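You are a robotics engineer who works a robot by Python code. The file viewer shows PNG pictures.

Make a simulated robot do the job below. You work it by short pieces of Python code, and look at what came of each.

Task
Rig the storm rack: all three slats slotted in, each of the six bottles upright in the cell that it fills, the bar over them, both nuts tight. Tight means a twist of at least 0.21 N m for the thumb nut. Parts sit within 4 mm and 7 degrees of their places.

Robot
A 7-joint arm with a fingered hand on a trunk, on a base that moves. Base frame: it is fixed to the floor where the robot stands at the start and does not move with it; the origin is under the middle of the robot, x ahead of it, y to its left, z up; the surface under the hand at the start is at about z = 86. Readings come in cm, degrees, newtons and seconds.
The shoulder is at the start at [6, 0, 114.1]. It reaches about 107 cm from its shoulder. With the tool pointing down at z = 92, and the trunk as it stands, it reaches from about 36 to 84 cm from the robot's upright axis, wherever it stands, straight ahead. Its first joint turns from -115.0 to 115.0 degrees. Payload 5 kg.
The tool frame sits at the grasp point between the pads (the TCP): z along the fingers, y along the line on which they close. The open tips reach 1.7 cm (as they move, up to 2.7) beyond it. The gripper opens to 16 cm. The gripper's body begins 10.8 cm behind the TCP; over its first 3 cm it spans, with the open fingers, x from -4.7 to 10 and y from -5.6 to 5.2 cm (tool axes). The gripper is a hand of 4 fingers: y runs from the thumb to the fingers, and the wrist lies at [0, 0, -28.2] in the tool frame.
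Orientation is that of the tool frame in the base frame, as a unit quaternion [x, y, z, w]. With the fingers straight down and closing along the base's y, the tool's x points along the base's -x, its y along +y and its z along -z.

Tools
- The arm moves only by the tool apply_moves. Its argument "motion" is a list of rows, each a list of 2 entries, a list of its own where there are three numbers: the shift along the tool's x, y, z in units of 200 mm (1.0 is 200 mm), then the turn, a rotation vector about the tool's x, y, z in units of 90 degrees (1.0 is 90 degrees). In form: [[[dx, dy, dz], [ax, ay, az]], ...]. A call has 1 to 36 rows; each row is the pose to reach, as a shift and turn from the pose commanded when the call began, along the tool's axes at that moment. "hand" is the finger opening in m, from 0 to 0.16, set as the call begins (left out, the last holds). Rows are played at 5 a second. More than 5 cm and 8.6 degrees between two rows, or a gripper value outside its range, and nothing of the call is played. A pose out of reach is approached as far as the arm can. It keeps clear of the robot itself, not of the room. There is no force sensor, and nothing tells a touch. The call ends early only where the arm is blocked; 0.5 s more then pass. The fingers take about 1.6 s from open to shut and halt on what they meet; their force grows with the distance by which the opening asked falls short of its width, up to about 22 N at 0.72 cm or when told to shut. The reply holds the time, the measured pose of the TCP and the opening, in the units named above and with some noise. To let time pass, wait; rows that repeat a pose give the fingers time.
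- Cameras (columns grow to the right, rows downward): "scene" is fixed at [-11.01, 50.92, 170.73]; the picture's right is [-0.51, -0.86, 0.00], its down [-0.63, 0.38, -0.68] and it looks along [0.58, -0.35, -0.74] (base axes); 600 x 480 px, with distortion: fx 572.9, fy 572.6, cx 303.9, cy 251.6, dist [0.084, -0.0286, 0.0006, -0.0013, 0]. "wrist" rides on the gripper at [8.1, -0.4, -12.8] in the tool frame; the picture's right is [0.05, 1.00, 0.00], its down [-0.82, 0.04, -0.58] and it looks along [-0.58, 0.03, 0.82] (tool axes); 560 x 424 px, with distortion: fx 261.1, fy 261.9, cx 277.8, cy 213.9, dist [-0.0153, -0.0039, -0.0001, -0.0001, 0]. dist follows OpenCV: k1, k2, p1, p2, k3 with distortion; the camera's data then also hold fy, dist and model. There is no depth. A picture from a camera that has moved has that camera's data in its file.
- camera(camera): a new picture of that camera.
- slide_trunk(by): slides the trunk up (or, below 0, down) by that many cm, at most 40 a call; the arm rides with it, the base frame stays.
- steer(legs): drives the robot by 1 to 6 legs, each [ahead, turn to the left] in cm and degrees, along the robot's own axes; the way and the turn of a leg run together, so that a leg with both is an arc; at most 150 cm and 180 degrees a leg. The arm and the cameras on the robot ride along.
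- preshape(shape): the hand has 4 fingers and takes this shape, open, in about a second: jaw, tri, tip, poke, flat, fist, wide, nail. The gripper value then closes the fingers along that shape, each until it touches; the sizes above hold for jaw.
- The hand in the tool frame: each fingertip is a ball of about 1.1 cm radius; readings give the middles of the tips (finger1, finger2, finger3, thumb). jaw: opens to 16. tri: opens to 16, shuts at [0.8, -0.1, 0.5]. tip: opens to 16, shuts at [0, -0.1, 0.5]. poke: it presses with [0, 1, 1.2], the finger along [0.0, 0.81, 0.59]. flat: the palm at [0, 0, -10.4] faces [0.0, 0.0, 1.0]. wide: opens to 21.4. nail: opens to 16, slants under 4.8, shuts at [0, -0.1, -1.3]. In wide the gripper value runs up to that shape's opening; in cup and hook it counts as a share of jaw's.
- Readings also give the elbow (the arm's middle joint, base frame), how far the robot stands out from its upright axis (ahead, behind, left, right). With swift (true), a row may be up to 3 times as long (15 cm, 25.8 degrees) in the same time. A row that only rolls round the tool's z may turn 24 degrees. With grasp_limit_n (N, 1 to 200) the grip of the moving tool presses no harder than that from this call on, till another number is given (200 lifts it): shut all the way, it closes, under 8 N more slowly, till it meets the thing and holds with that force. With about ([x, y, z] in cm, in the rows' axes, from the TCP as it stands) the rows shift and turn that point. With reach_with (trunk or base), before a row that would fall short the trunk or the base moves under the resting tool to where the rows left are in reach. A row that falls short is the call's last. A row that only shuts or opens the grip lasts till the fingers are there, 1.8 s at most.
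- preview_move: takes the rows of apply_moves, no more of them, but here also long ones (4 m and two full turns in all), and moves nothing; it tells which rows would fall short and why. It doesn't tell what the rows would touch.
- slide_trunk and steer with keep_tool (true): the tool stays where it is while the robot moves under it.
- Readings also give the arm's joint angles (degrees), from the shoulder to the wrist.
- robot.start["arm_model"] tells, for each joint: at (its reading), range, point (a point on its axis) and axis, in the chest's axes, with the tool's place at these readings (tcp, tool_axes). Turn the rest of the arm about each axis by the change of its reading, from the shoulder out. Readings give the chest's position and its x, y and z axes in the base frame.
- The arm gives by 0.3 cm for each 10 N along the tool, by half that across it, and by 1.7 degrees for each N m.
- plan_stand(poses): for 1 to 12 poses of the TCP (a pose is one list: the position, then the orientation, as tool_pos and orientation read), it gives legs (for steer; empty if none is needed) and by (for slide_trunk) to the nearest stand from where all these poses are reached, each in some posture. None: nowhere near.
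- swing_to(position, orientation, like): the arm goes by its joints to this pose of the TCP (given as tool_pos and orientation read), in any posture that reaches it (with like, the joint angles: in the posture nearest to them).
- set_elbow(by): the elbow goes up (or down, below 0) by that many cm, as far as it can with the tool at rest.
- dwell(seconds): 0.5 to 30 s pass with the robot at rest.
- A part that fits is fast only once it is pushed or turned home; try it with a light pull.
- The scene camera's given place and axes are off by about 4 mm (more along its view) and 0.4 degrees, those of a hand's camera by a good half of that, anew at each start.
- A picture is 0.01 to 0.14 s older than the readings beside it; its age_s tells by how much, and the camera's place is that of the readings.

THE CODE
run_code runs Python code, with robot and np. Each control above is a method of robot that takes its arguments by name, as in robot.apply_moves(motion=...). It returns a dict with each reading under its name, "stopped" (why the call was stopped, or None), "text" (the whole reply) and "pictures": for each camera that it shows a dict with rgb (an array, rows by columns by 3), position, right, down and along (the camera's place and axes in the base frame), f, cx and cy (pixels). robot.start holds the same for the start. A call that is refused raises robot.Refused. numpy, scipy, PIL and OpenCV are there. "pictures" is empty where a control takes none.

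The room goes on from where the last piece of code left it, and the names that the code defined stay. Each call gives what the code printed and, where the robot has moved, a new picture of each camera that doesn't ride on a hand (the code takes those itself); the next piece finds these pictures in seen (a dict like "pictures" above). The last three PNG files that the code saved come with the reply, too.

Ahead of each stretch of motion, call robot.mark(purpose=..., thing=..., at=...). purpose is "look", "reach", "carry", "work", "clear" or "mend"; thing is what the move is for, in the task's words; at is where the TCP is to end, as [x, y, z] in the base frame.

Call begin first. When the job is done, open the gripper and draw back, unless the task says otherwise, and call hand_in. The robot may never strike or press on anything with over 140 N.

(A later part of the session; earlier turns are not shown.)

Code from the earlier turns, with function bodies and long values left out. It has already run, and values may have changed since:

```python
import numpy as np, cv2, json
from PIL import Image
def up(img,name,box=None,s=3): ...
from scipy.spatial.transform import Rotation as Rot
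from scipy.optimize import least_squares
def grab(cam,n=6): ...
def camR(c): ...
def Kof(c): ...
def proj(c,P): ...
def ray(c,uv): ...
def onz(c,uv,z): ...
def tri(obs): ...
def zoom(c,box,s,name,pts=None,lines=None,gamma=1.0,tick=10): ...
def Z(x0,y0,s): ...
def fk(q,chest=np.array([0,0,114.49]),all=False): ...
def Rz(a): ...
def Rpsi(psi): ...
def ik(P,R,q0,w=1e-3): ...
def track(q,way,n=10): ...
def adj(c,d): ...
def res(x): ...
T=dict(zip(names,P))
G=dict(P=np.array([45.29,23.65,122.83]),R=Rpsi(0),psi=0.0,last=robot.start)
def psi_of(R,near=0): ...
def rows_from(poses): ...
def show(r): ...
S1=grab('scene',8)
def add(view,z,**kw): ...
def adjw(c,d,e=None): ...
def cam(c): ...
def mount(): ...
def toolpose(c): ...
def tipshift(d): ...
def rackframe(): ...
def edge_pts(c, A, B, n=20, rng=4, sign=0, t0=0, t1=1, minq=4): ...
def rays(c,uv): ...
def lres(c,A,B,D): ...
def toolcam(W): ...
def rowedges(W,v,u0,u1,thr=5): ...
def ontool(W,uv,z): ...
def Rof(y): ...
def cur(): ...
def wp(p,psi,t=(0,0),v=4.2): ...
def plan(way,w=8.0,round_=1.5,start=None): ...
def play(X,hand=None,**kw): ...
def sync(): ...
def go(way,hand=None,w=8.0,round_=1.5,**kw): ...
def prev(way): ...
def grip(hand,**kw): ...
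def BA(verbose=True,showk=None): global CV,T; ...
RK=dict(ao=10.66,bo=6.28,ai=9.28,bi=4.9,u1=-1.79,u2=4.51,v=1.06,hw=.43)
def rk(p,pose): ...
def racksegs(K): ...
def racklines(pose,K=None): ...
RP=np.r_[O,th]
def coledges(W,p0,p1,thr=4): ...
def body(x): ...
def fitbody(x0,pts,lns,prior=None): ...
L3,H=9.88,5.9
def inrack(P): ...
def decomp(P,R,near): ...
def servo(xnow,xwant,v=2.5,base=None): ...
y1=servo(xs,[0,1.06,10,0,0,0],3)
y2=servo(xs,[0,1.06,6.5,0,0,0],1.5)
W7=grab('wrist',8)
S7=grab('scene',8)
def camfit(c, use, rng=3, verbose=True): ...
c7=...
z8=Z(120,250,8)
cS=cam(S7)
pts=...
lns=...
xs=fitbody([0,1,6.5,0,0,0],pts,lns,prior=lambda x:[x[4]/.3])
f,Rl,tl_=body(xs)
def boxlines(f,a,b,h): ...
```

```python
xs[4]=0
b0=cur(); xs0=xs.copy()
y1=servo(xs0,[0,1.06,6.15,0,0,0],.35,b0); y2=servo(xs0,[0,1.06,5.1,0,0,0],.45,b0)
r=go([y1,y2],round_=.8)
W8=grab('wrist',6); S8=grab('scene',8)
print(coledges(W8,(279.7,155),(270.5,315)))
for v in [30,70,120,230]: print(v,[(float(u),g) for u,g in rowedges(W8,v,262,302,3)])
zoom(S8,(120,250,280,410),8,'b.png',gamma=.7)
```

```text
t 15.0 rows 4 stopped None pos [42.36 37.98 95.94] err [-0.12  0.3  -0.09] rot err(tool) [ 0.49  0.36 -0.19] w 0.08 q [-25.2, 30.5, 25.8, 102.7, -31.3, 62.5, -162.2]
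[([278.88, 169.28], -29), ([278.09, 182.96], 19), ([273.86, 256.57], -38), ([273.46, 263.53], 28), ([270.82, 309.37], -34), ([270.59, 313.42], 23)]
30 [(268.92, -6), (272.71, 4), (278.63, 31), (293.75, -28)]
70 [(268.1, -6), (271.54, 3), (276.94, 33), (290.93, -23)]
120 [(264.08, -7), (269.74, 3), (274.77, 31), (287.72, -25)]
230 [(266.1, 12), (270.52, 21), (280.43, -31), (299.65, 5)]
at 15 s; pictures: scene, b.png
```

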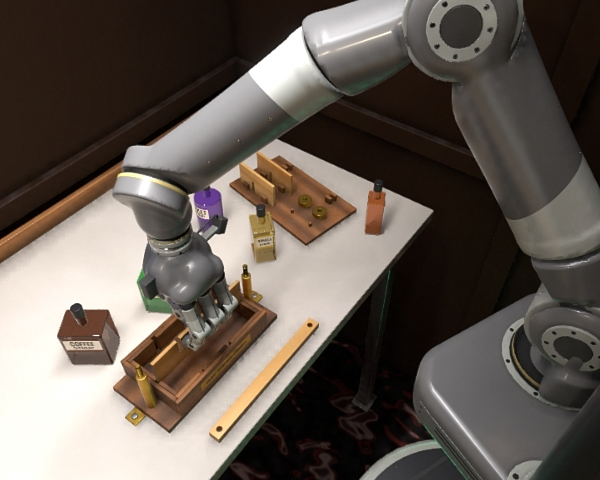

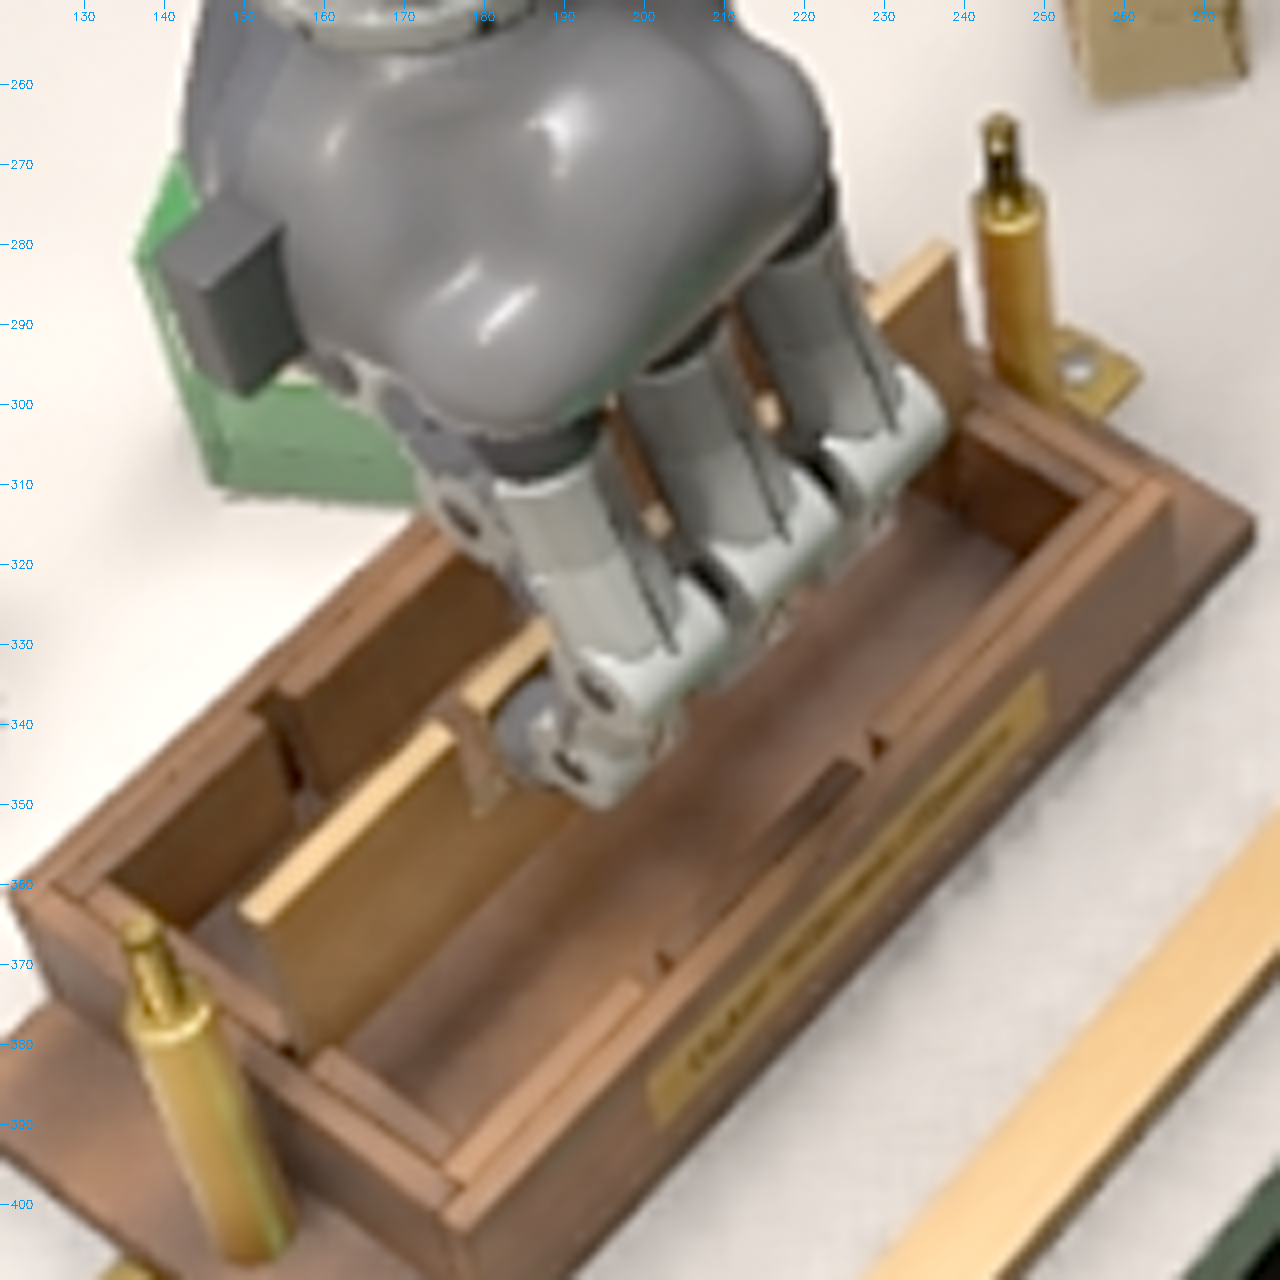

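```python
use={'oF':(.15,.65,8),'oN':(.15,.4,6),'iF':(.05,.35,5),'iF_':(.47,.65,4),'iN':(.05,.36,6),'sF1a':(.3,.7,3),'sF1b':(.3,.7,3),'sN1a':(.3,.7,3),'oL':(.3,.4,3)}
c8=camfit(cam(W8),use); cS=cam(S8)
pts=[(c8,(-1.8,0,0),(278.5,176.1),.4),(c8,(4.5,0,0),(273.6,260.3),.4),(c8,(L3,0,0),(270.8,309.35),.5),
     (cS,(L3,0,0),z8(250,917),.5),(cS,(-L3,0,0),z8(945,243),.5)]
lns=[(c8,(-L3,-.29,0),(L3,-.29,0),[(278.63,30),(276.94,70),(274.77,120),(270.52,230)],.4),
     (c8,(-L3,.29,0),(L3,.29,0),[(293.75,30),(290.93,70),(287.72,120),(280.43,230)],.4),
     (c8,(-L3,-.29,-H),(L3,-.29,-H),[(272.71,30),(271.4,70),(269.74,120),(266.1,230)],.5)]
xs=fitbody([0,1,5.5,0,0,0],pts,lns)
f,Rl,tl_=body(xs); print('bottom ends',inrack(f([(-L3,0,-H),(L3,0,-H)])))
print(G['last']['tool_pos'])
zoom(cS,(135,350,185,400),20,'a.png',gamma=.7,tick=5)
zoom(cS,(215,270,265,320),20,'b.png',gamma=.7,tick=5)
zoom(c8,(150,0,420,330),4,'c.png',lines=racklines(RP),gamma=.6)
```

```text
camfit [ 0.01 -0.04 -0.12  0.01  0.04 -0.16 -0.02  0.04  0.    0.09 -0.01]
   oF [ 0.1  0.   0.1  0.1  0.1  0.1  0.1 -0.1]
   oN [-0.1 -0.1  0.1  0.1  0.2  0. ]
   iF [ 0.   0.2  0.  -0.1 -0.1]
   iF_ [-0.  -0.  -0.1 -0.2]
   iN [-0.  -0.  -0.1 -0.1 -0.1 -0.2]
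   sF1a [-0.3 -0.3 -0.3]
   sF1b [ 0.   0.  -0.1]
   sN1a [-0.3 -0.2 -0.3]
   oL [-0.  -0.1 -0.2]
fit [0.02 1.11 5.23 0.09 0.89 0.  ] sd [0.03 0.01 0.05 0.08 0.3  0.21] res [-0.6 -0.4 -0.   1.4  0.3 -0.5  0.1  0.1  0.   0.1  0.2  0.3  0.6 -0.  -0.   0.2 -0.3 -0.9 -0.4 -0.2  0.1  0.8]
bottom ends [[-9.95  1.1  -0.51]
 [ 9.81  1.13 -0.82]]
[42.37, 37.9, 95.82]
at 15 s; pictures: a.png, b.png, c.png
```

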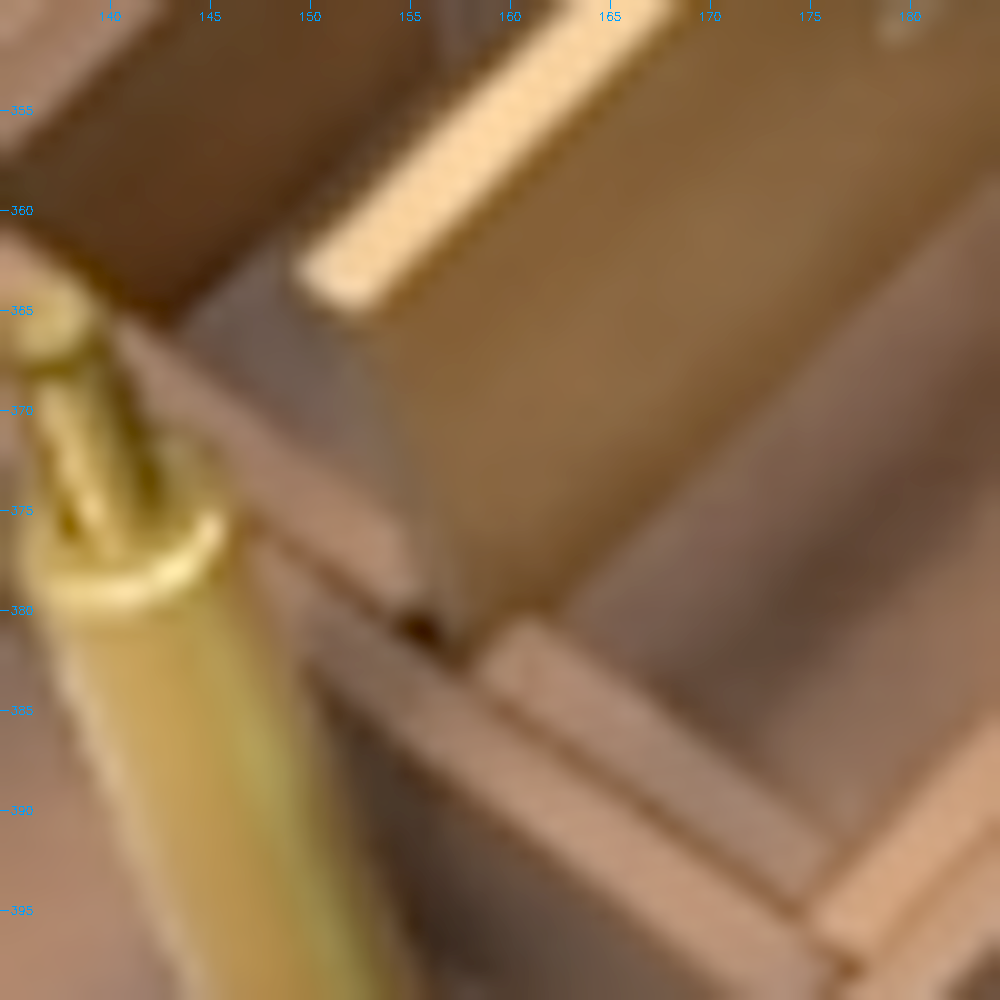

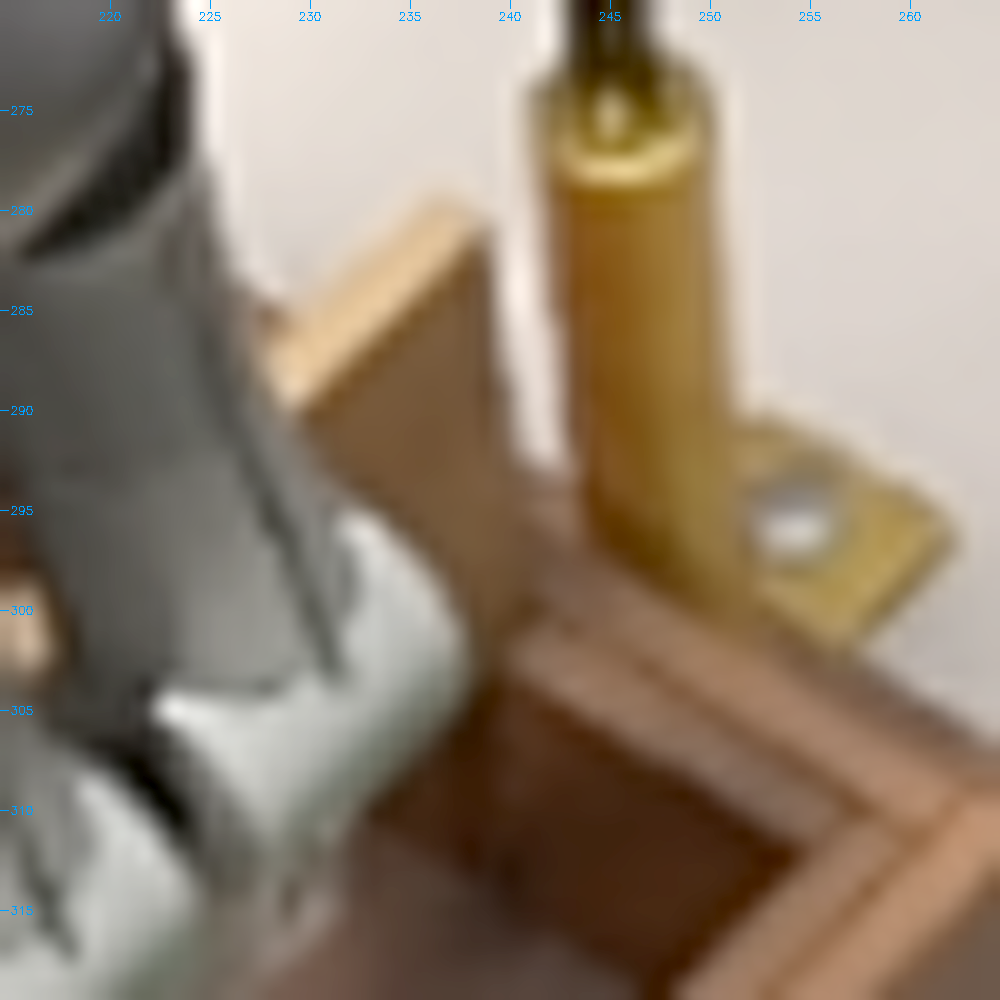

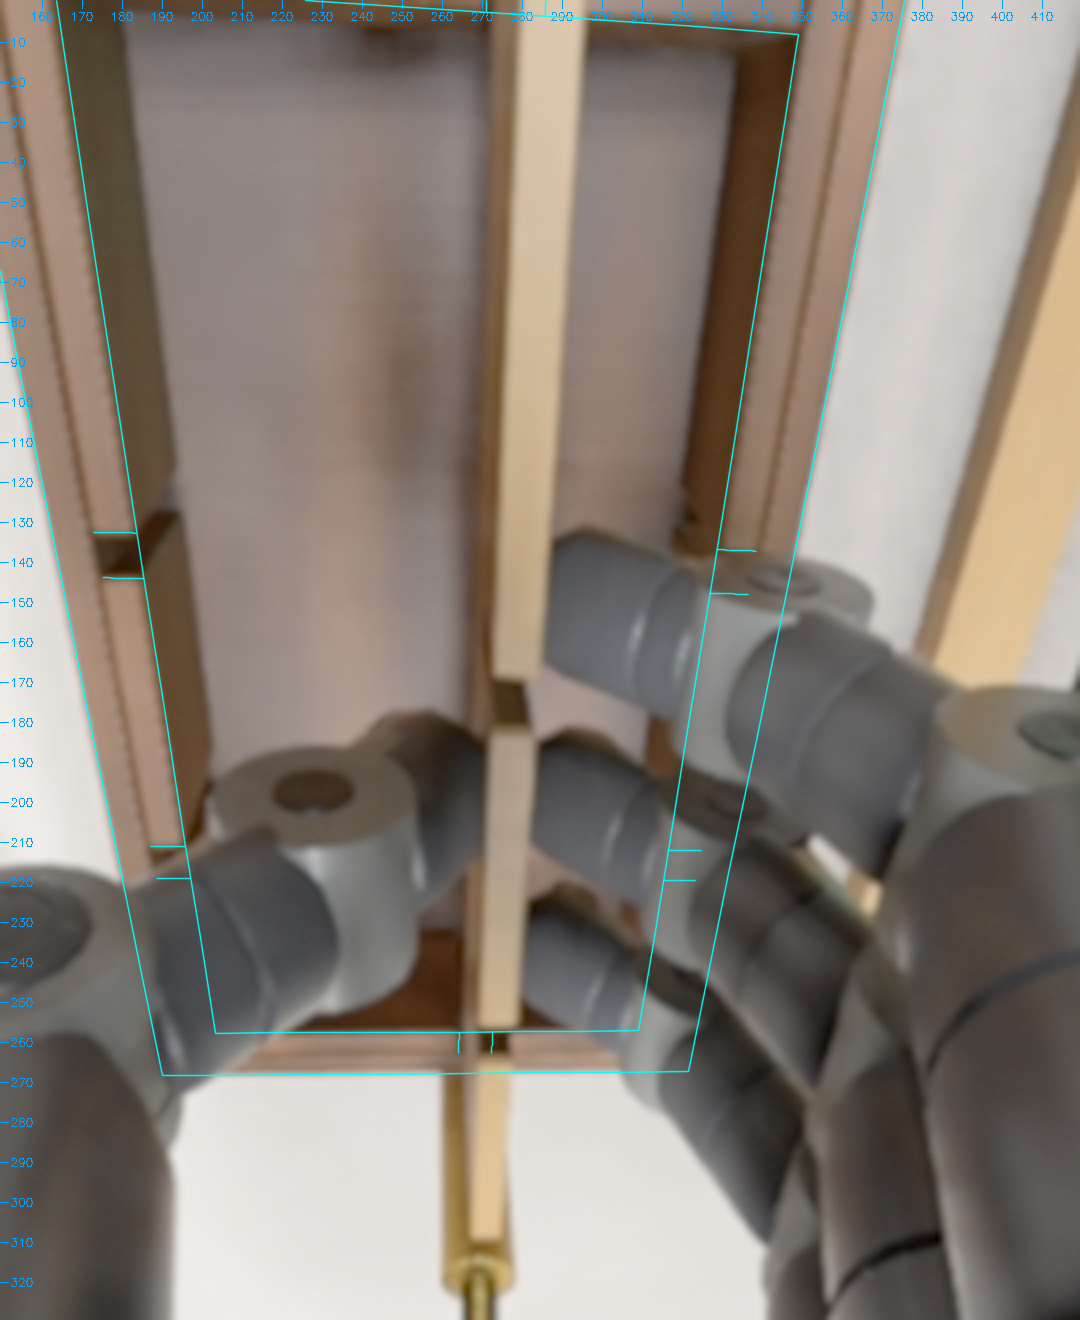

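```python
robot.mark(purpose='mend',thing='long slat',at=[42.5,38.0,95.2])
H=5.55
b0=cur(); xn=np.array([0.02,1.11,5.05,0.09,0.6,0])
y1=servo(xn,[0.05,1.03,5.5,0.15,0,0],.45,b0); y2=servo(xn,[0.05,1.03,4.55,0.15,0,0],.4,b0)
r=go([y1,y2],round_=.4)
W9=grab('wrist',6); S9=grab('scene',8)
print(coledges(W9,(279.7,155),(270.5,315)))
for v in [30,70,120,230]: print(v,[(float(u),g) for u,g in rowedges(W9,v,262,302,3)])
print(r['tool_pos'])
zoom(S9,(120,250,280,410),8,'b.png',gamma=.7)
```

```text
t 16.3 rows 4 stopped None pos [42.55 37.99 95.49] err [ 0.02  0.25 -0.03] rot err(tool) [-0.14  0.2  -0.03] w 0.08 q [-24.5, 31.3, 26.1, 102.5, -30.7, 62.2, -162.9]
[([278.94, 168.28], -34), ([278.19, 181.28], 20), ([273.85, 256.78], -43), ([273.38, 264.85], 30), ([270.78, 310.13], -36)]
30 [(267.63, -8), (278.42, 35), (293.52, -27)]
70 [(267.03, -6), (276.53, 33), (290.78, -26)]
120 [(264.14, -8), (269.5, 4), (274.73, 34), (287.71, -31)]
230 [(263.04, -3), (266.04, 16), (270.49, 27), (280.56, -36), (299.65, 6)]
[42.46, 38.01, 95.33]
at 16 s; pictures: scene, b.png
```

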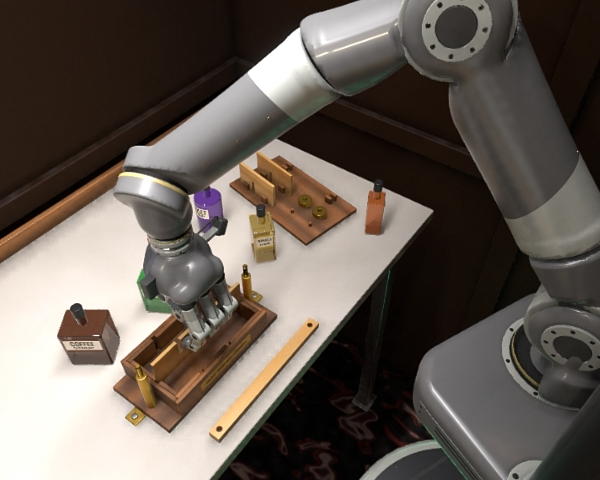

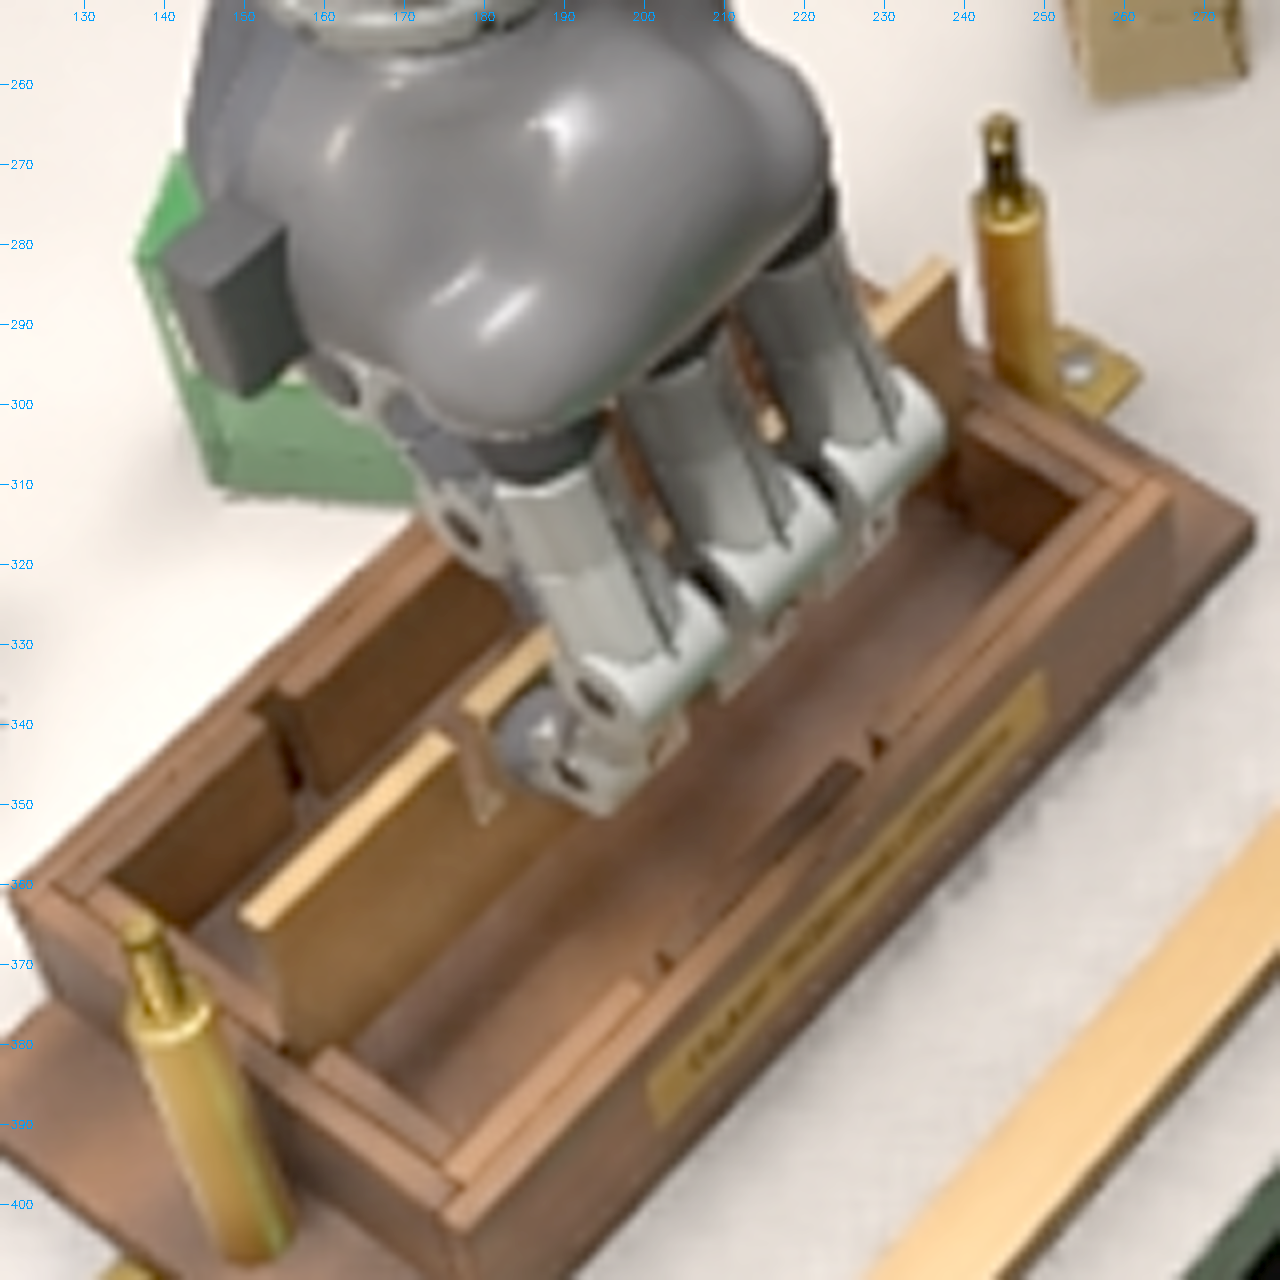

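```python
robot.mark(purpose='carry',thing='long slat',at=[42.5,38.0,92.1])
b0=cur(); xn=np.array([0.05,1.03,4.72,0.15,-.4,0])
y1=servo(xn,[0.06,1.03,3.4,0.1,0,0],.9,b0); y2=servo(xn,[0.06,1.03,1.5,0.1,0,0],.8,b0)
r=go([y1,y2],round_=1.0)
W10=grab('wrist',6); S10=grab('scene',8)
print(coledges(W10,(279.7,155),(270.5,315)))
for v in [30,70,120,230]: print(v,[(float(u),g) for u,g in rowedges(W10,v,262,302,3)])
print(r['tool_pos'],G['P'])
zoom(cam(S10),(120,250,280,410),8,'b.png',gamma=.7,lines=boxlines(body([0,1.05,1.5,0,0,0])[0],L3,.3,H))
zoom(cam(W10),(150,0,420,330),4,'c.png',lines=racklines(RP),gamma=.6)
```

```text
t 17.6 rows 5 stopped None pos [42.48 37.94 92.19] err [-0.05  0.18 -0.11] rot err(tool) [-0.04  0.15 -0.12] w 0.09 q [-25.4, 34.3, 25.2, 103.2, -31.5, 58.1, -160.0]
[([278.92, 168.56], -33), ([278.09, 182.96], 20), ([273.83, 257.08], -43), ([273.4, 264.63], 32), ([270.76, 310.4], -32)]
30 [(272.81, -17), (279.26, 40), (294.41, -28)]
70 [(271.65, -14), (277.46, 36), (291.65, -23)]
120 [(268.97, -5), (275.2, 38), (288.52, -30)]
230 [(263.42, -5), (266.86, 5), (270.72, 27), (280.87, -37), (299.68, 4)]
[42.49, 37.94, 92.13] [42.53 37.75 92.3 ]
at 18 s; pictures: scene, b.png, c.png
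```

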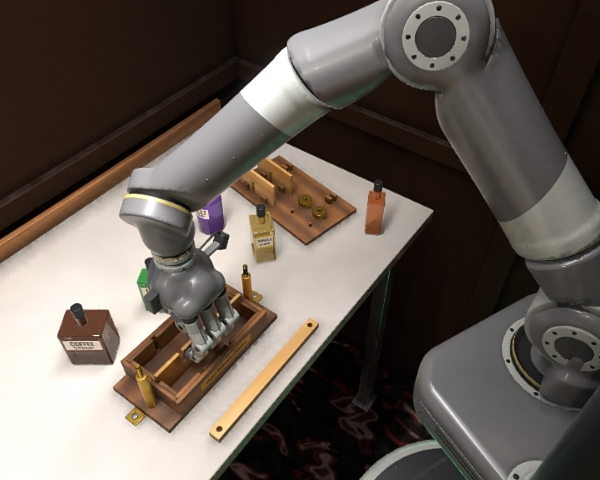

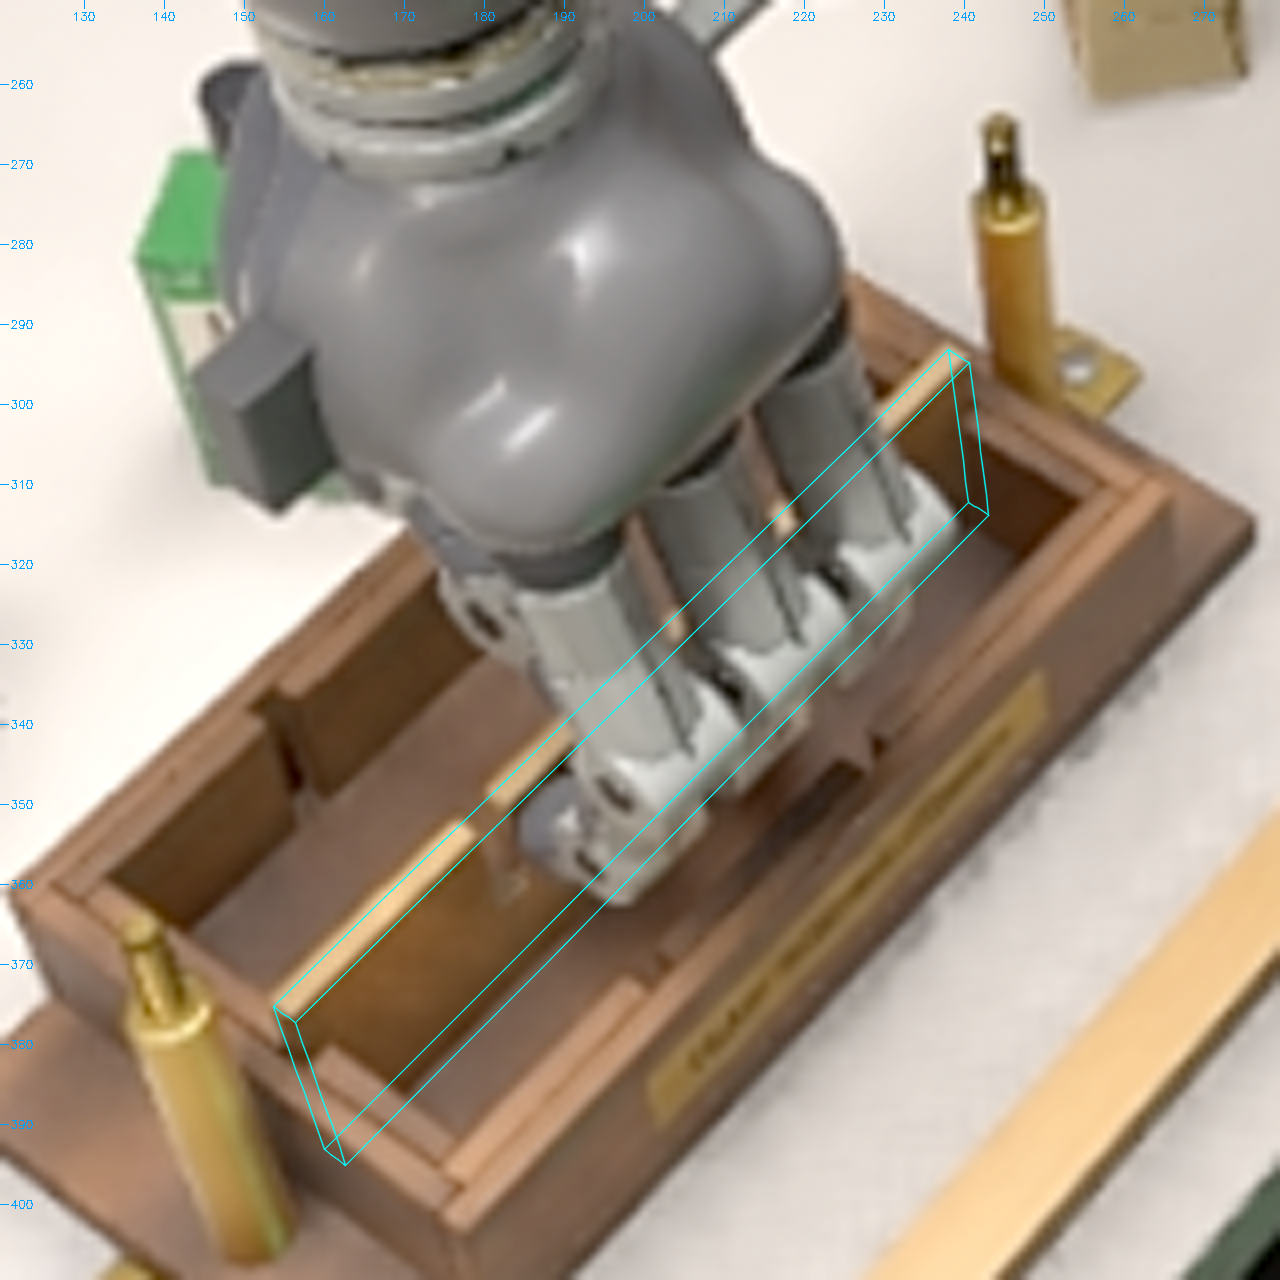

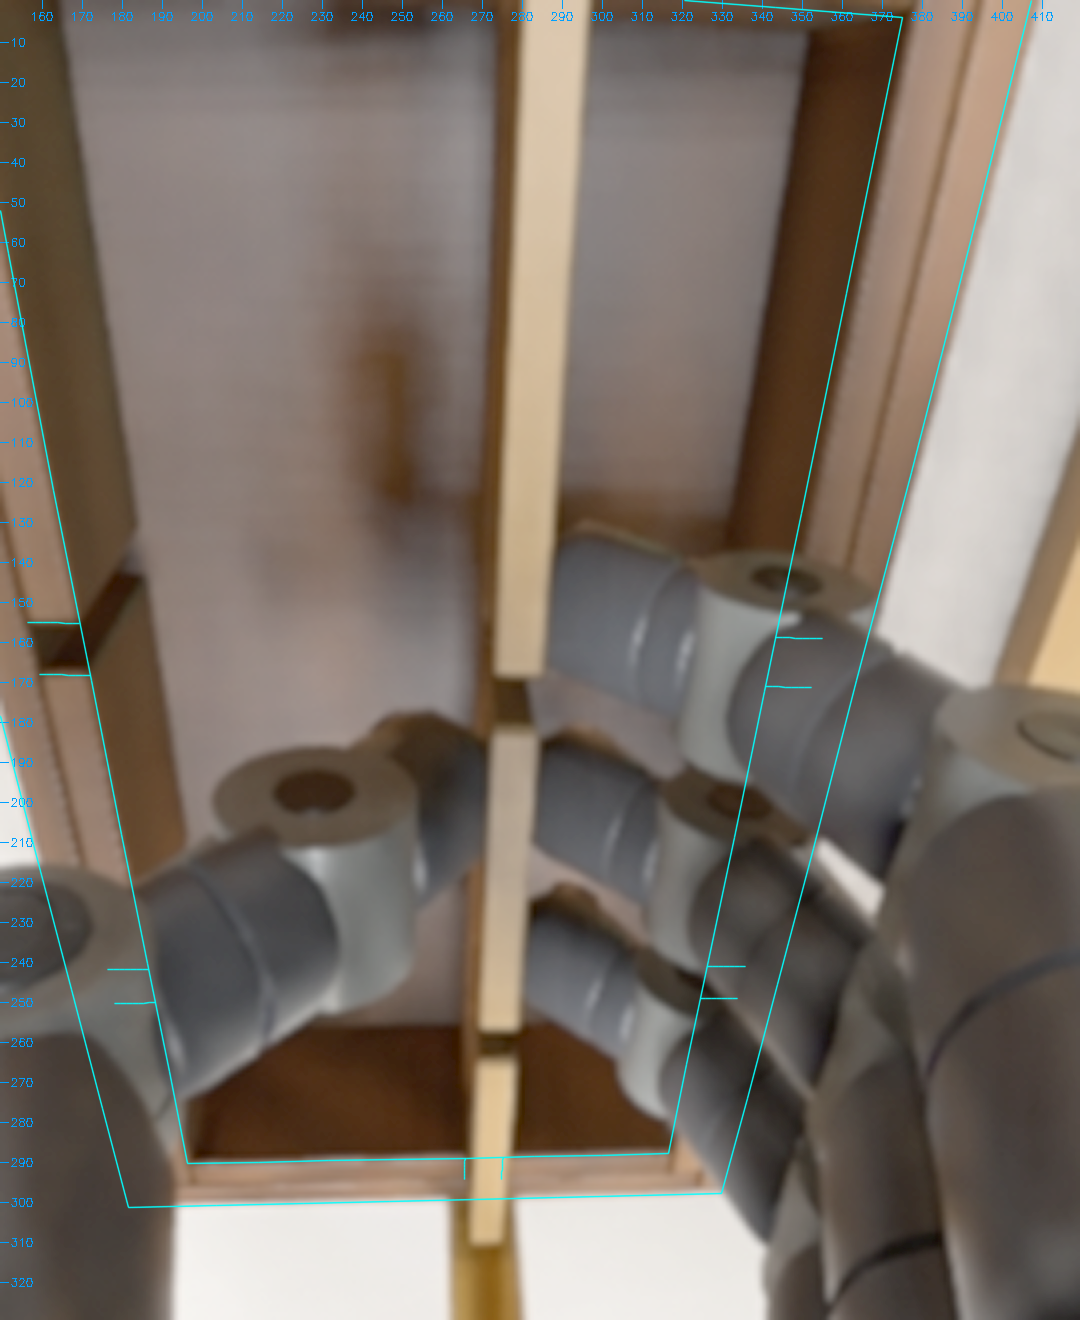

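```python
def rebias(dP,dr=(0,0,0)):
    R=G['R']@Rot.from_rotvec(np.radians(dr)).as_matrix(); y=decomp(G['P']+dP,R,G['psi'])
    G['P']=y[:3]; G['psi']=y[3]; G['t']=y[4:6]; G['R']=Rof(y)
rebias(np.array([-.03,.22,-.2]),(.05,.17,-.1))
robot.mark(purpose='clear',thing='long slat',at=[42.5,38.0,102])
r=grip(1.6)
a,b=T['s1a'],T['s1b']; h1=np.degrees(np.arctan2(*(b-a)[1::-1])); c1=(a+b)/2; print(c1,h1)
g=c1+Rpsi(h1)@np.array([.44,.1,0])
robot.mark(purpose='reach',thing='first short slat',at=[round(g[0],1),round(g[1],1),92.3])
x,y=G['P'][:2]
way=[wp((x,y,95),G['psi'],G['t'],2),wp((x,y,103),G['psi'],G['t']),wp((g[0],g[1],103),h1),wp((g[0],g[1],96),h1,v=2.5)]
r=go(way,round_=2.0)
W11=grab('wrist',6); S11=grab('scene',8)
zoom(cam(S11),(120,250,280,410),8,'b.png',gamma=.7,lines=boxlines(body([0,1.05,1.5,0,0,0])[0],L3,.3,H))
zoom(cam(W11),(150,0,420,330),4,'c.png',pts=[T[k] for k in ['s1a','s1b','s2a','s2b','nut1','nut2','peg1','peg2','trayC']],gamma=.7)
```

```text
t 18.8 rows 1 stopped None pos [42.57 37.97 92.08] err [ 0.07 -0.01 -0.02] rot err(tool) [ 0.06 -0.05 -0.01] w 1.44 q [-25.5, 34.4, 25.2, 103.3, -31.6, 57.8, -159.9]
[73.26 10.92 92.62] 12.140114076600902
t 23.6 rows 21 stopped None pos [72.79 10.92 96.04] err [-0.02 -0.01  0.04] rot err(tool) [ 0.06  0.04 -0.06] w 1.49 q [-9.1, 46.3, 0.2, 70.5, -21.0, 74.5, -113.7]
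at 24 s; pictures: scene, b.png, c.png
```

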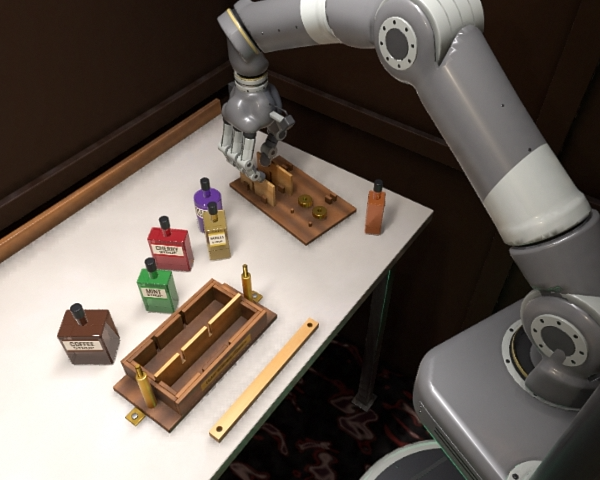

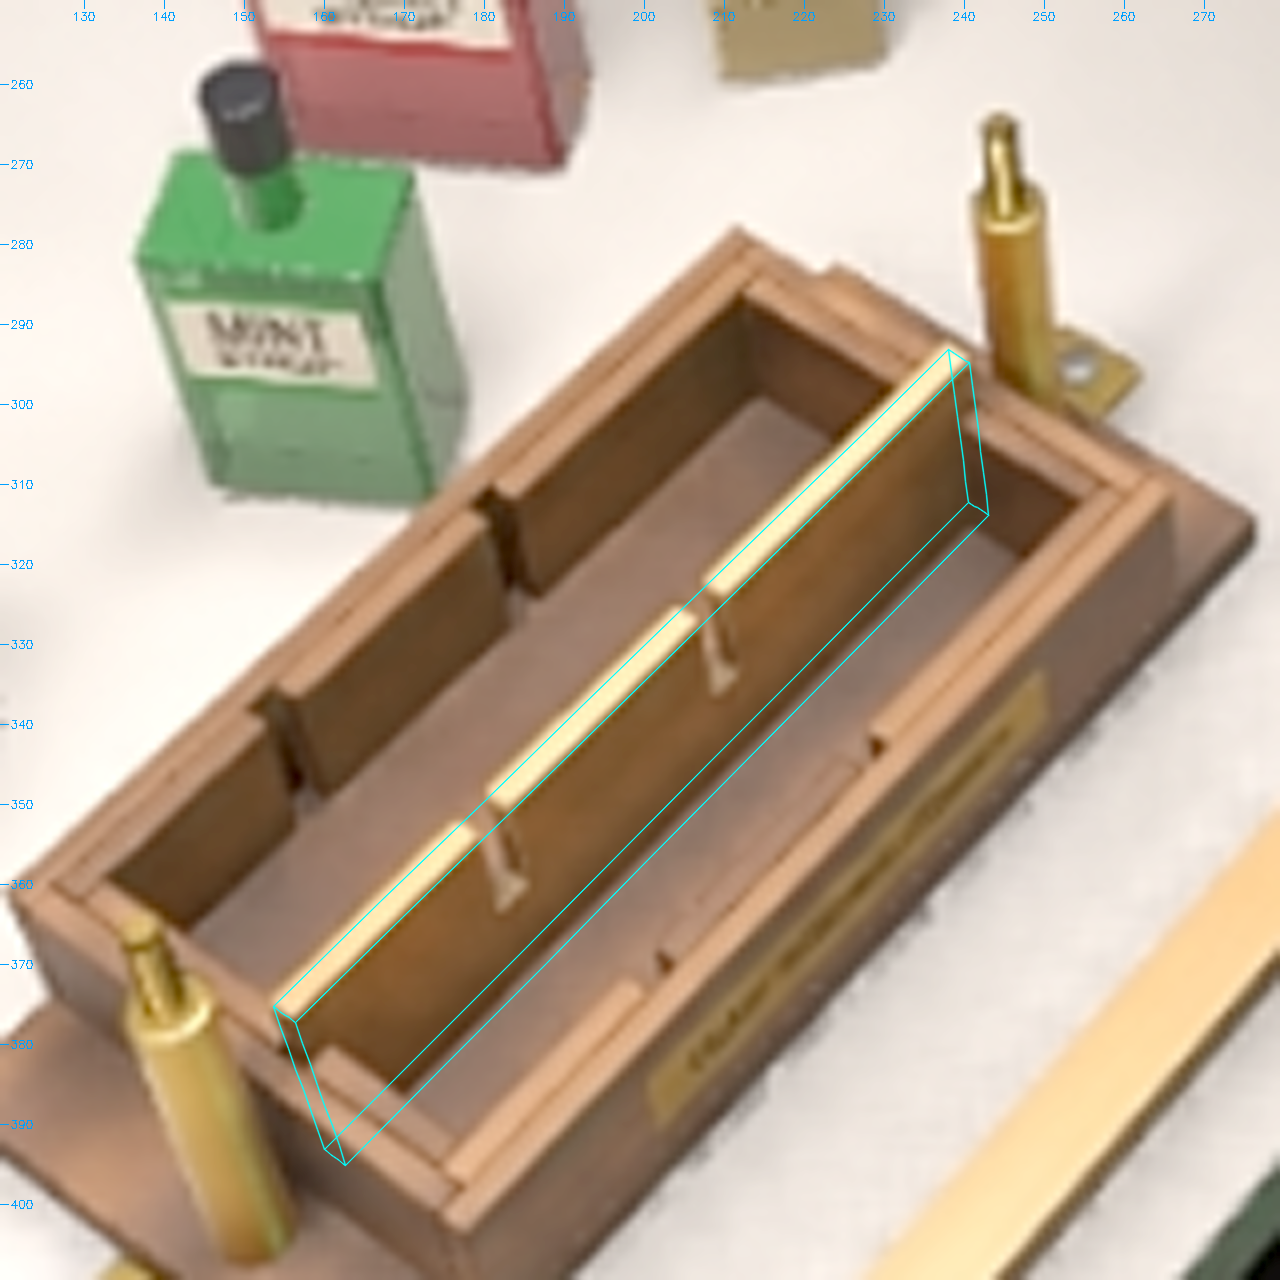

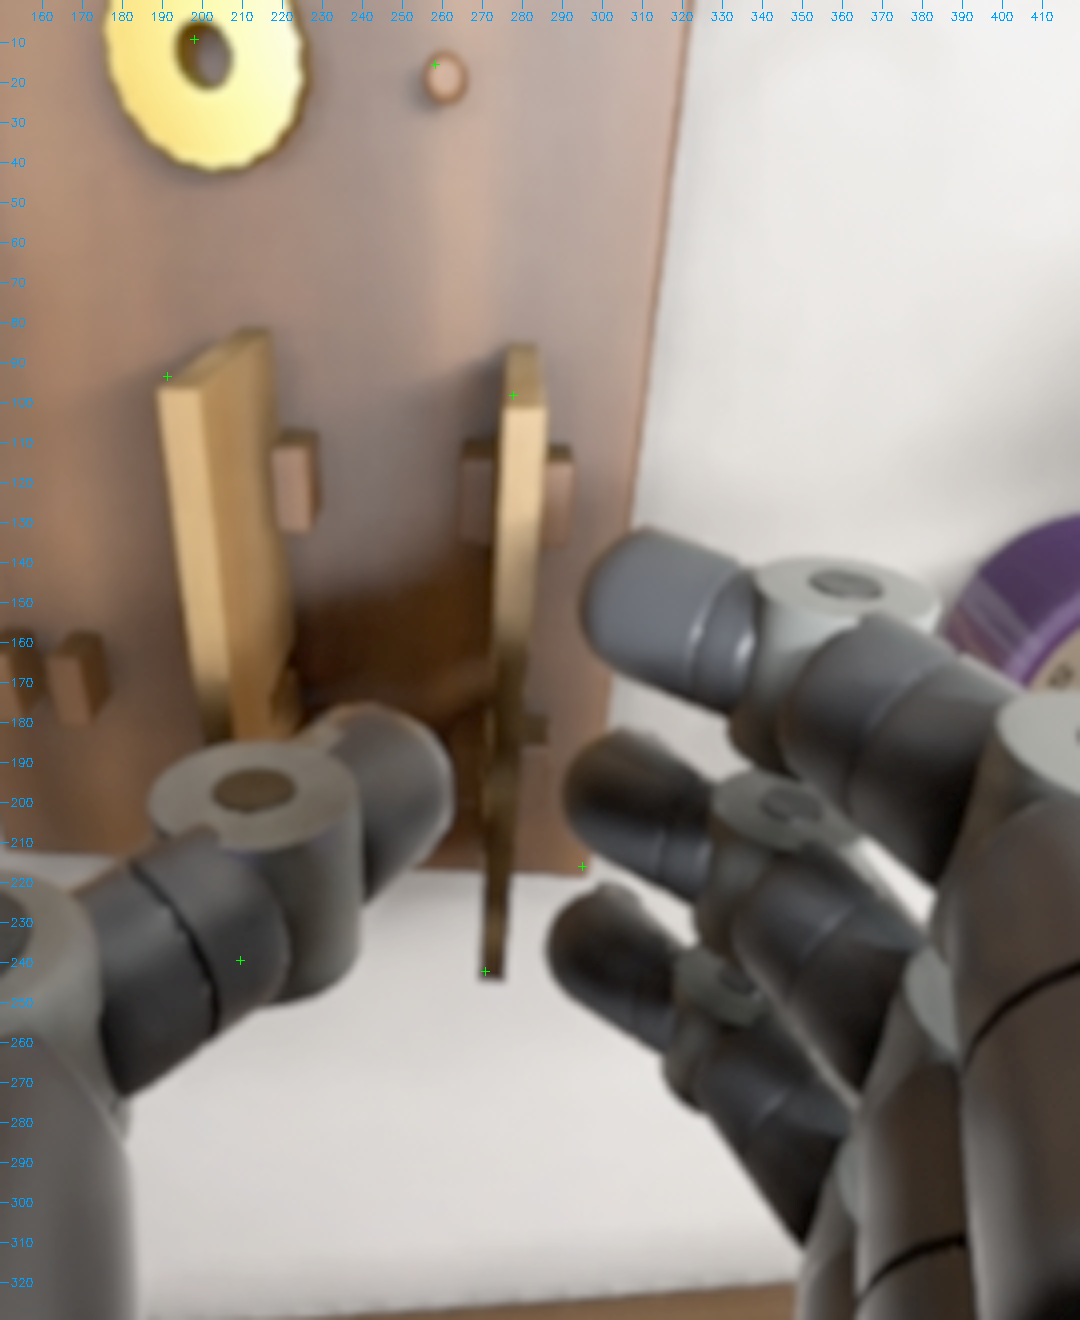

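```python
d=np.abs(S11['rgb'].astype(int)-S1['rgb'].astype(int)).max(2)
Image.fromarray(cv2.resize(np.clip(d*4,0,255).astype(np.uint8),None,fx=2,fy=2)).save('a.png')
zoom(S11,(140,130,300,290),8,'b.png',gamma=.7)
zoom(W11,(0,0,560,424),2.5,'c.png',gamma=.7,tick=20)
```

```text
at 24 s; pictures: a.png, b.png, c.png
```

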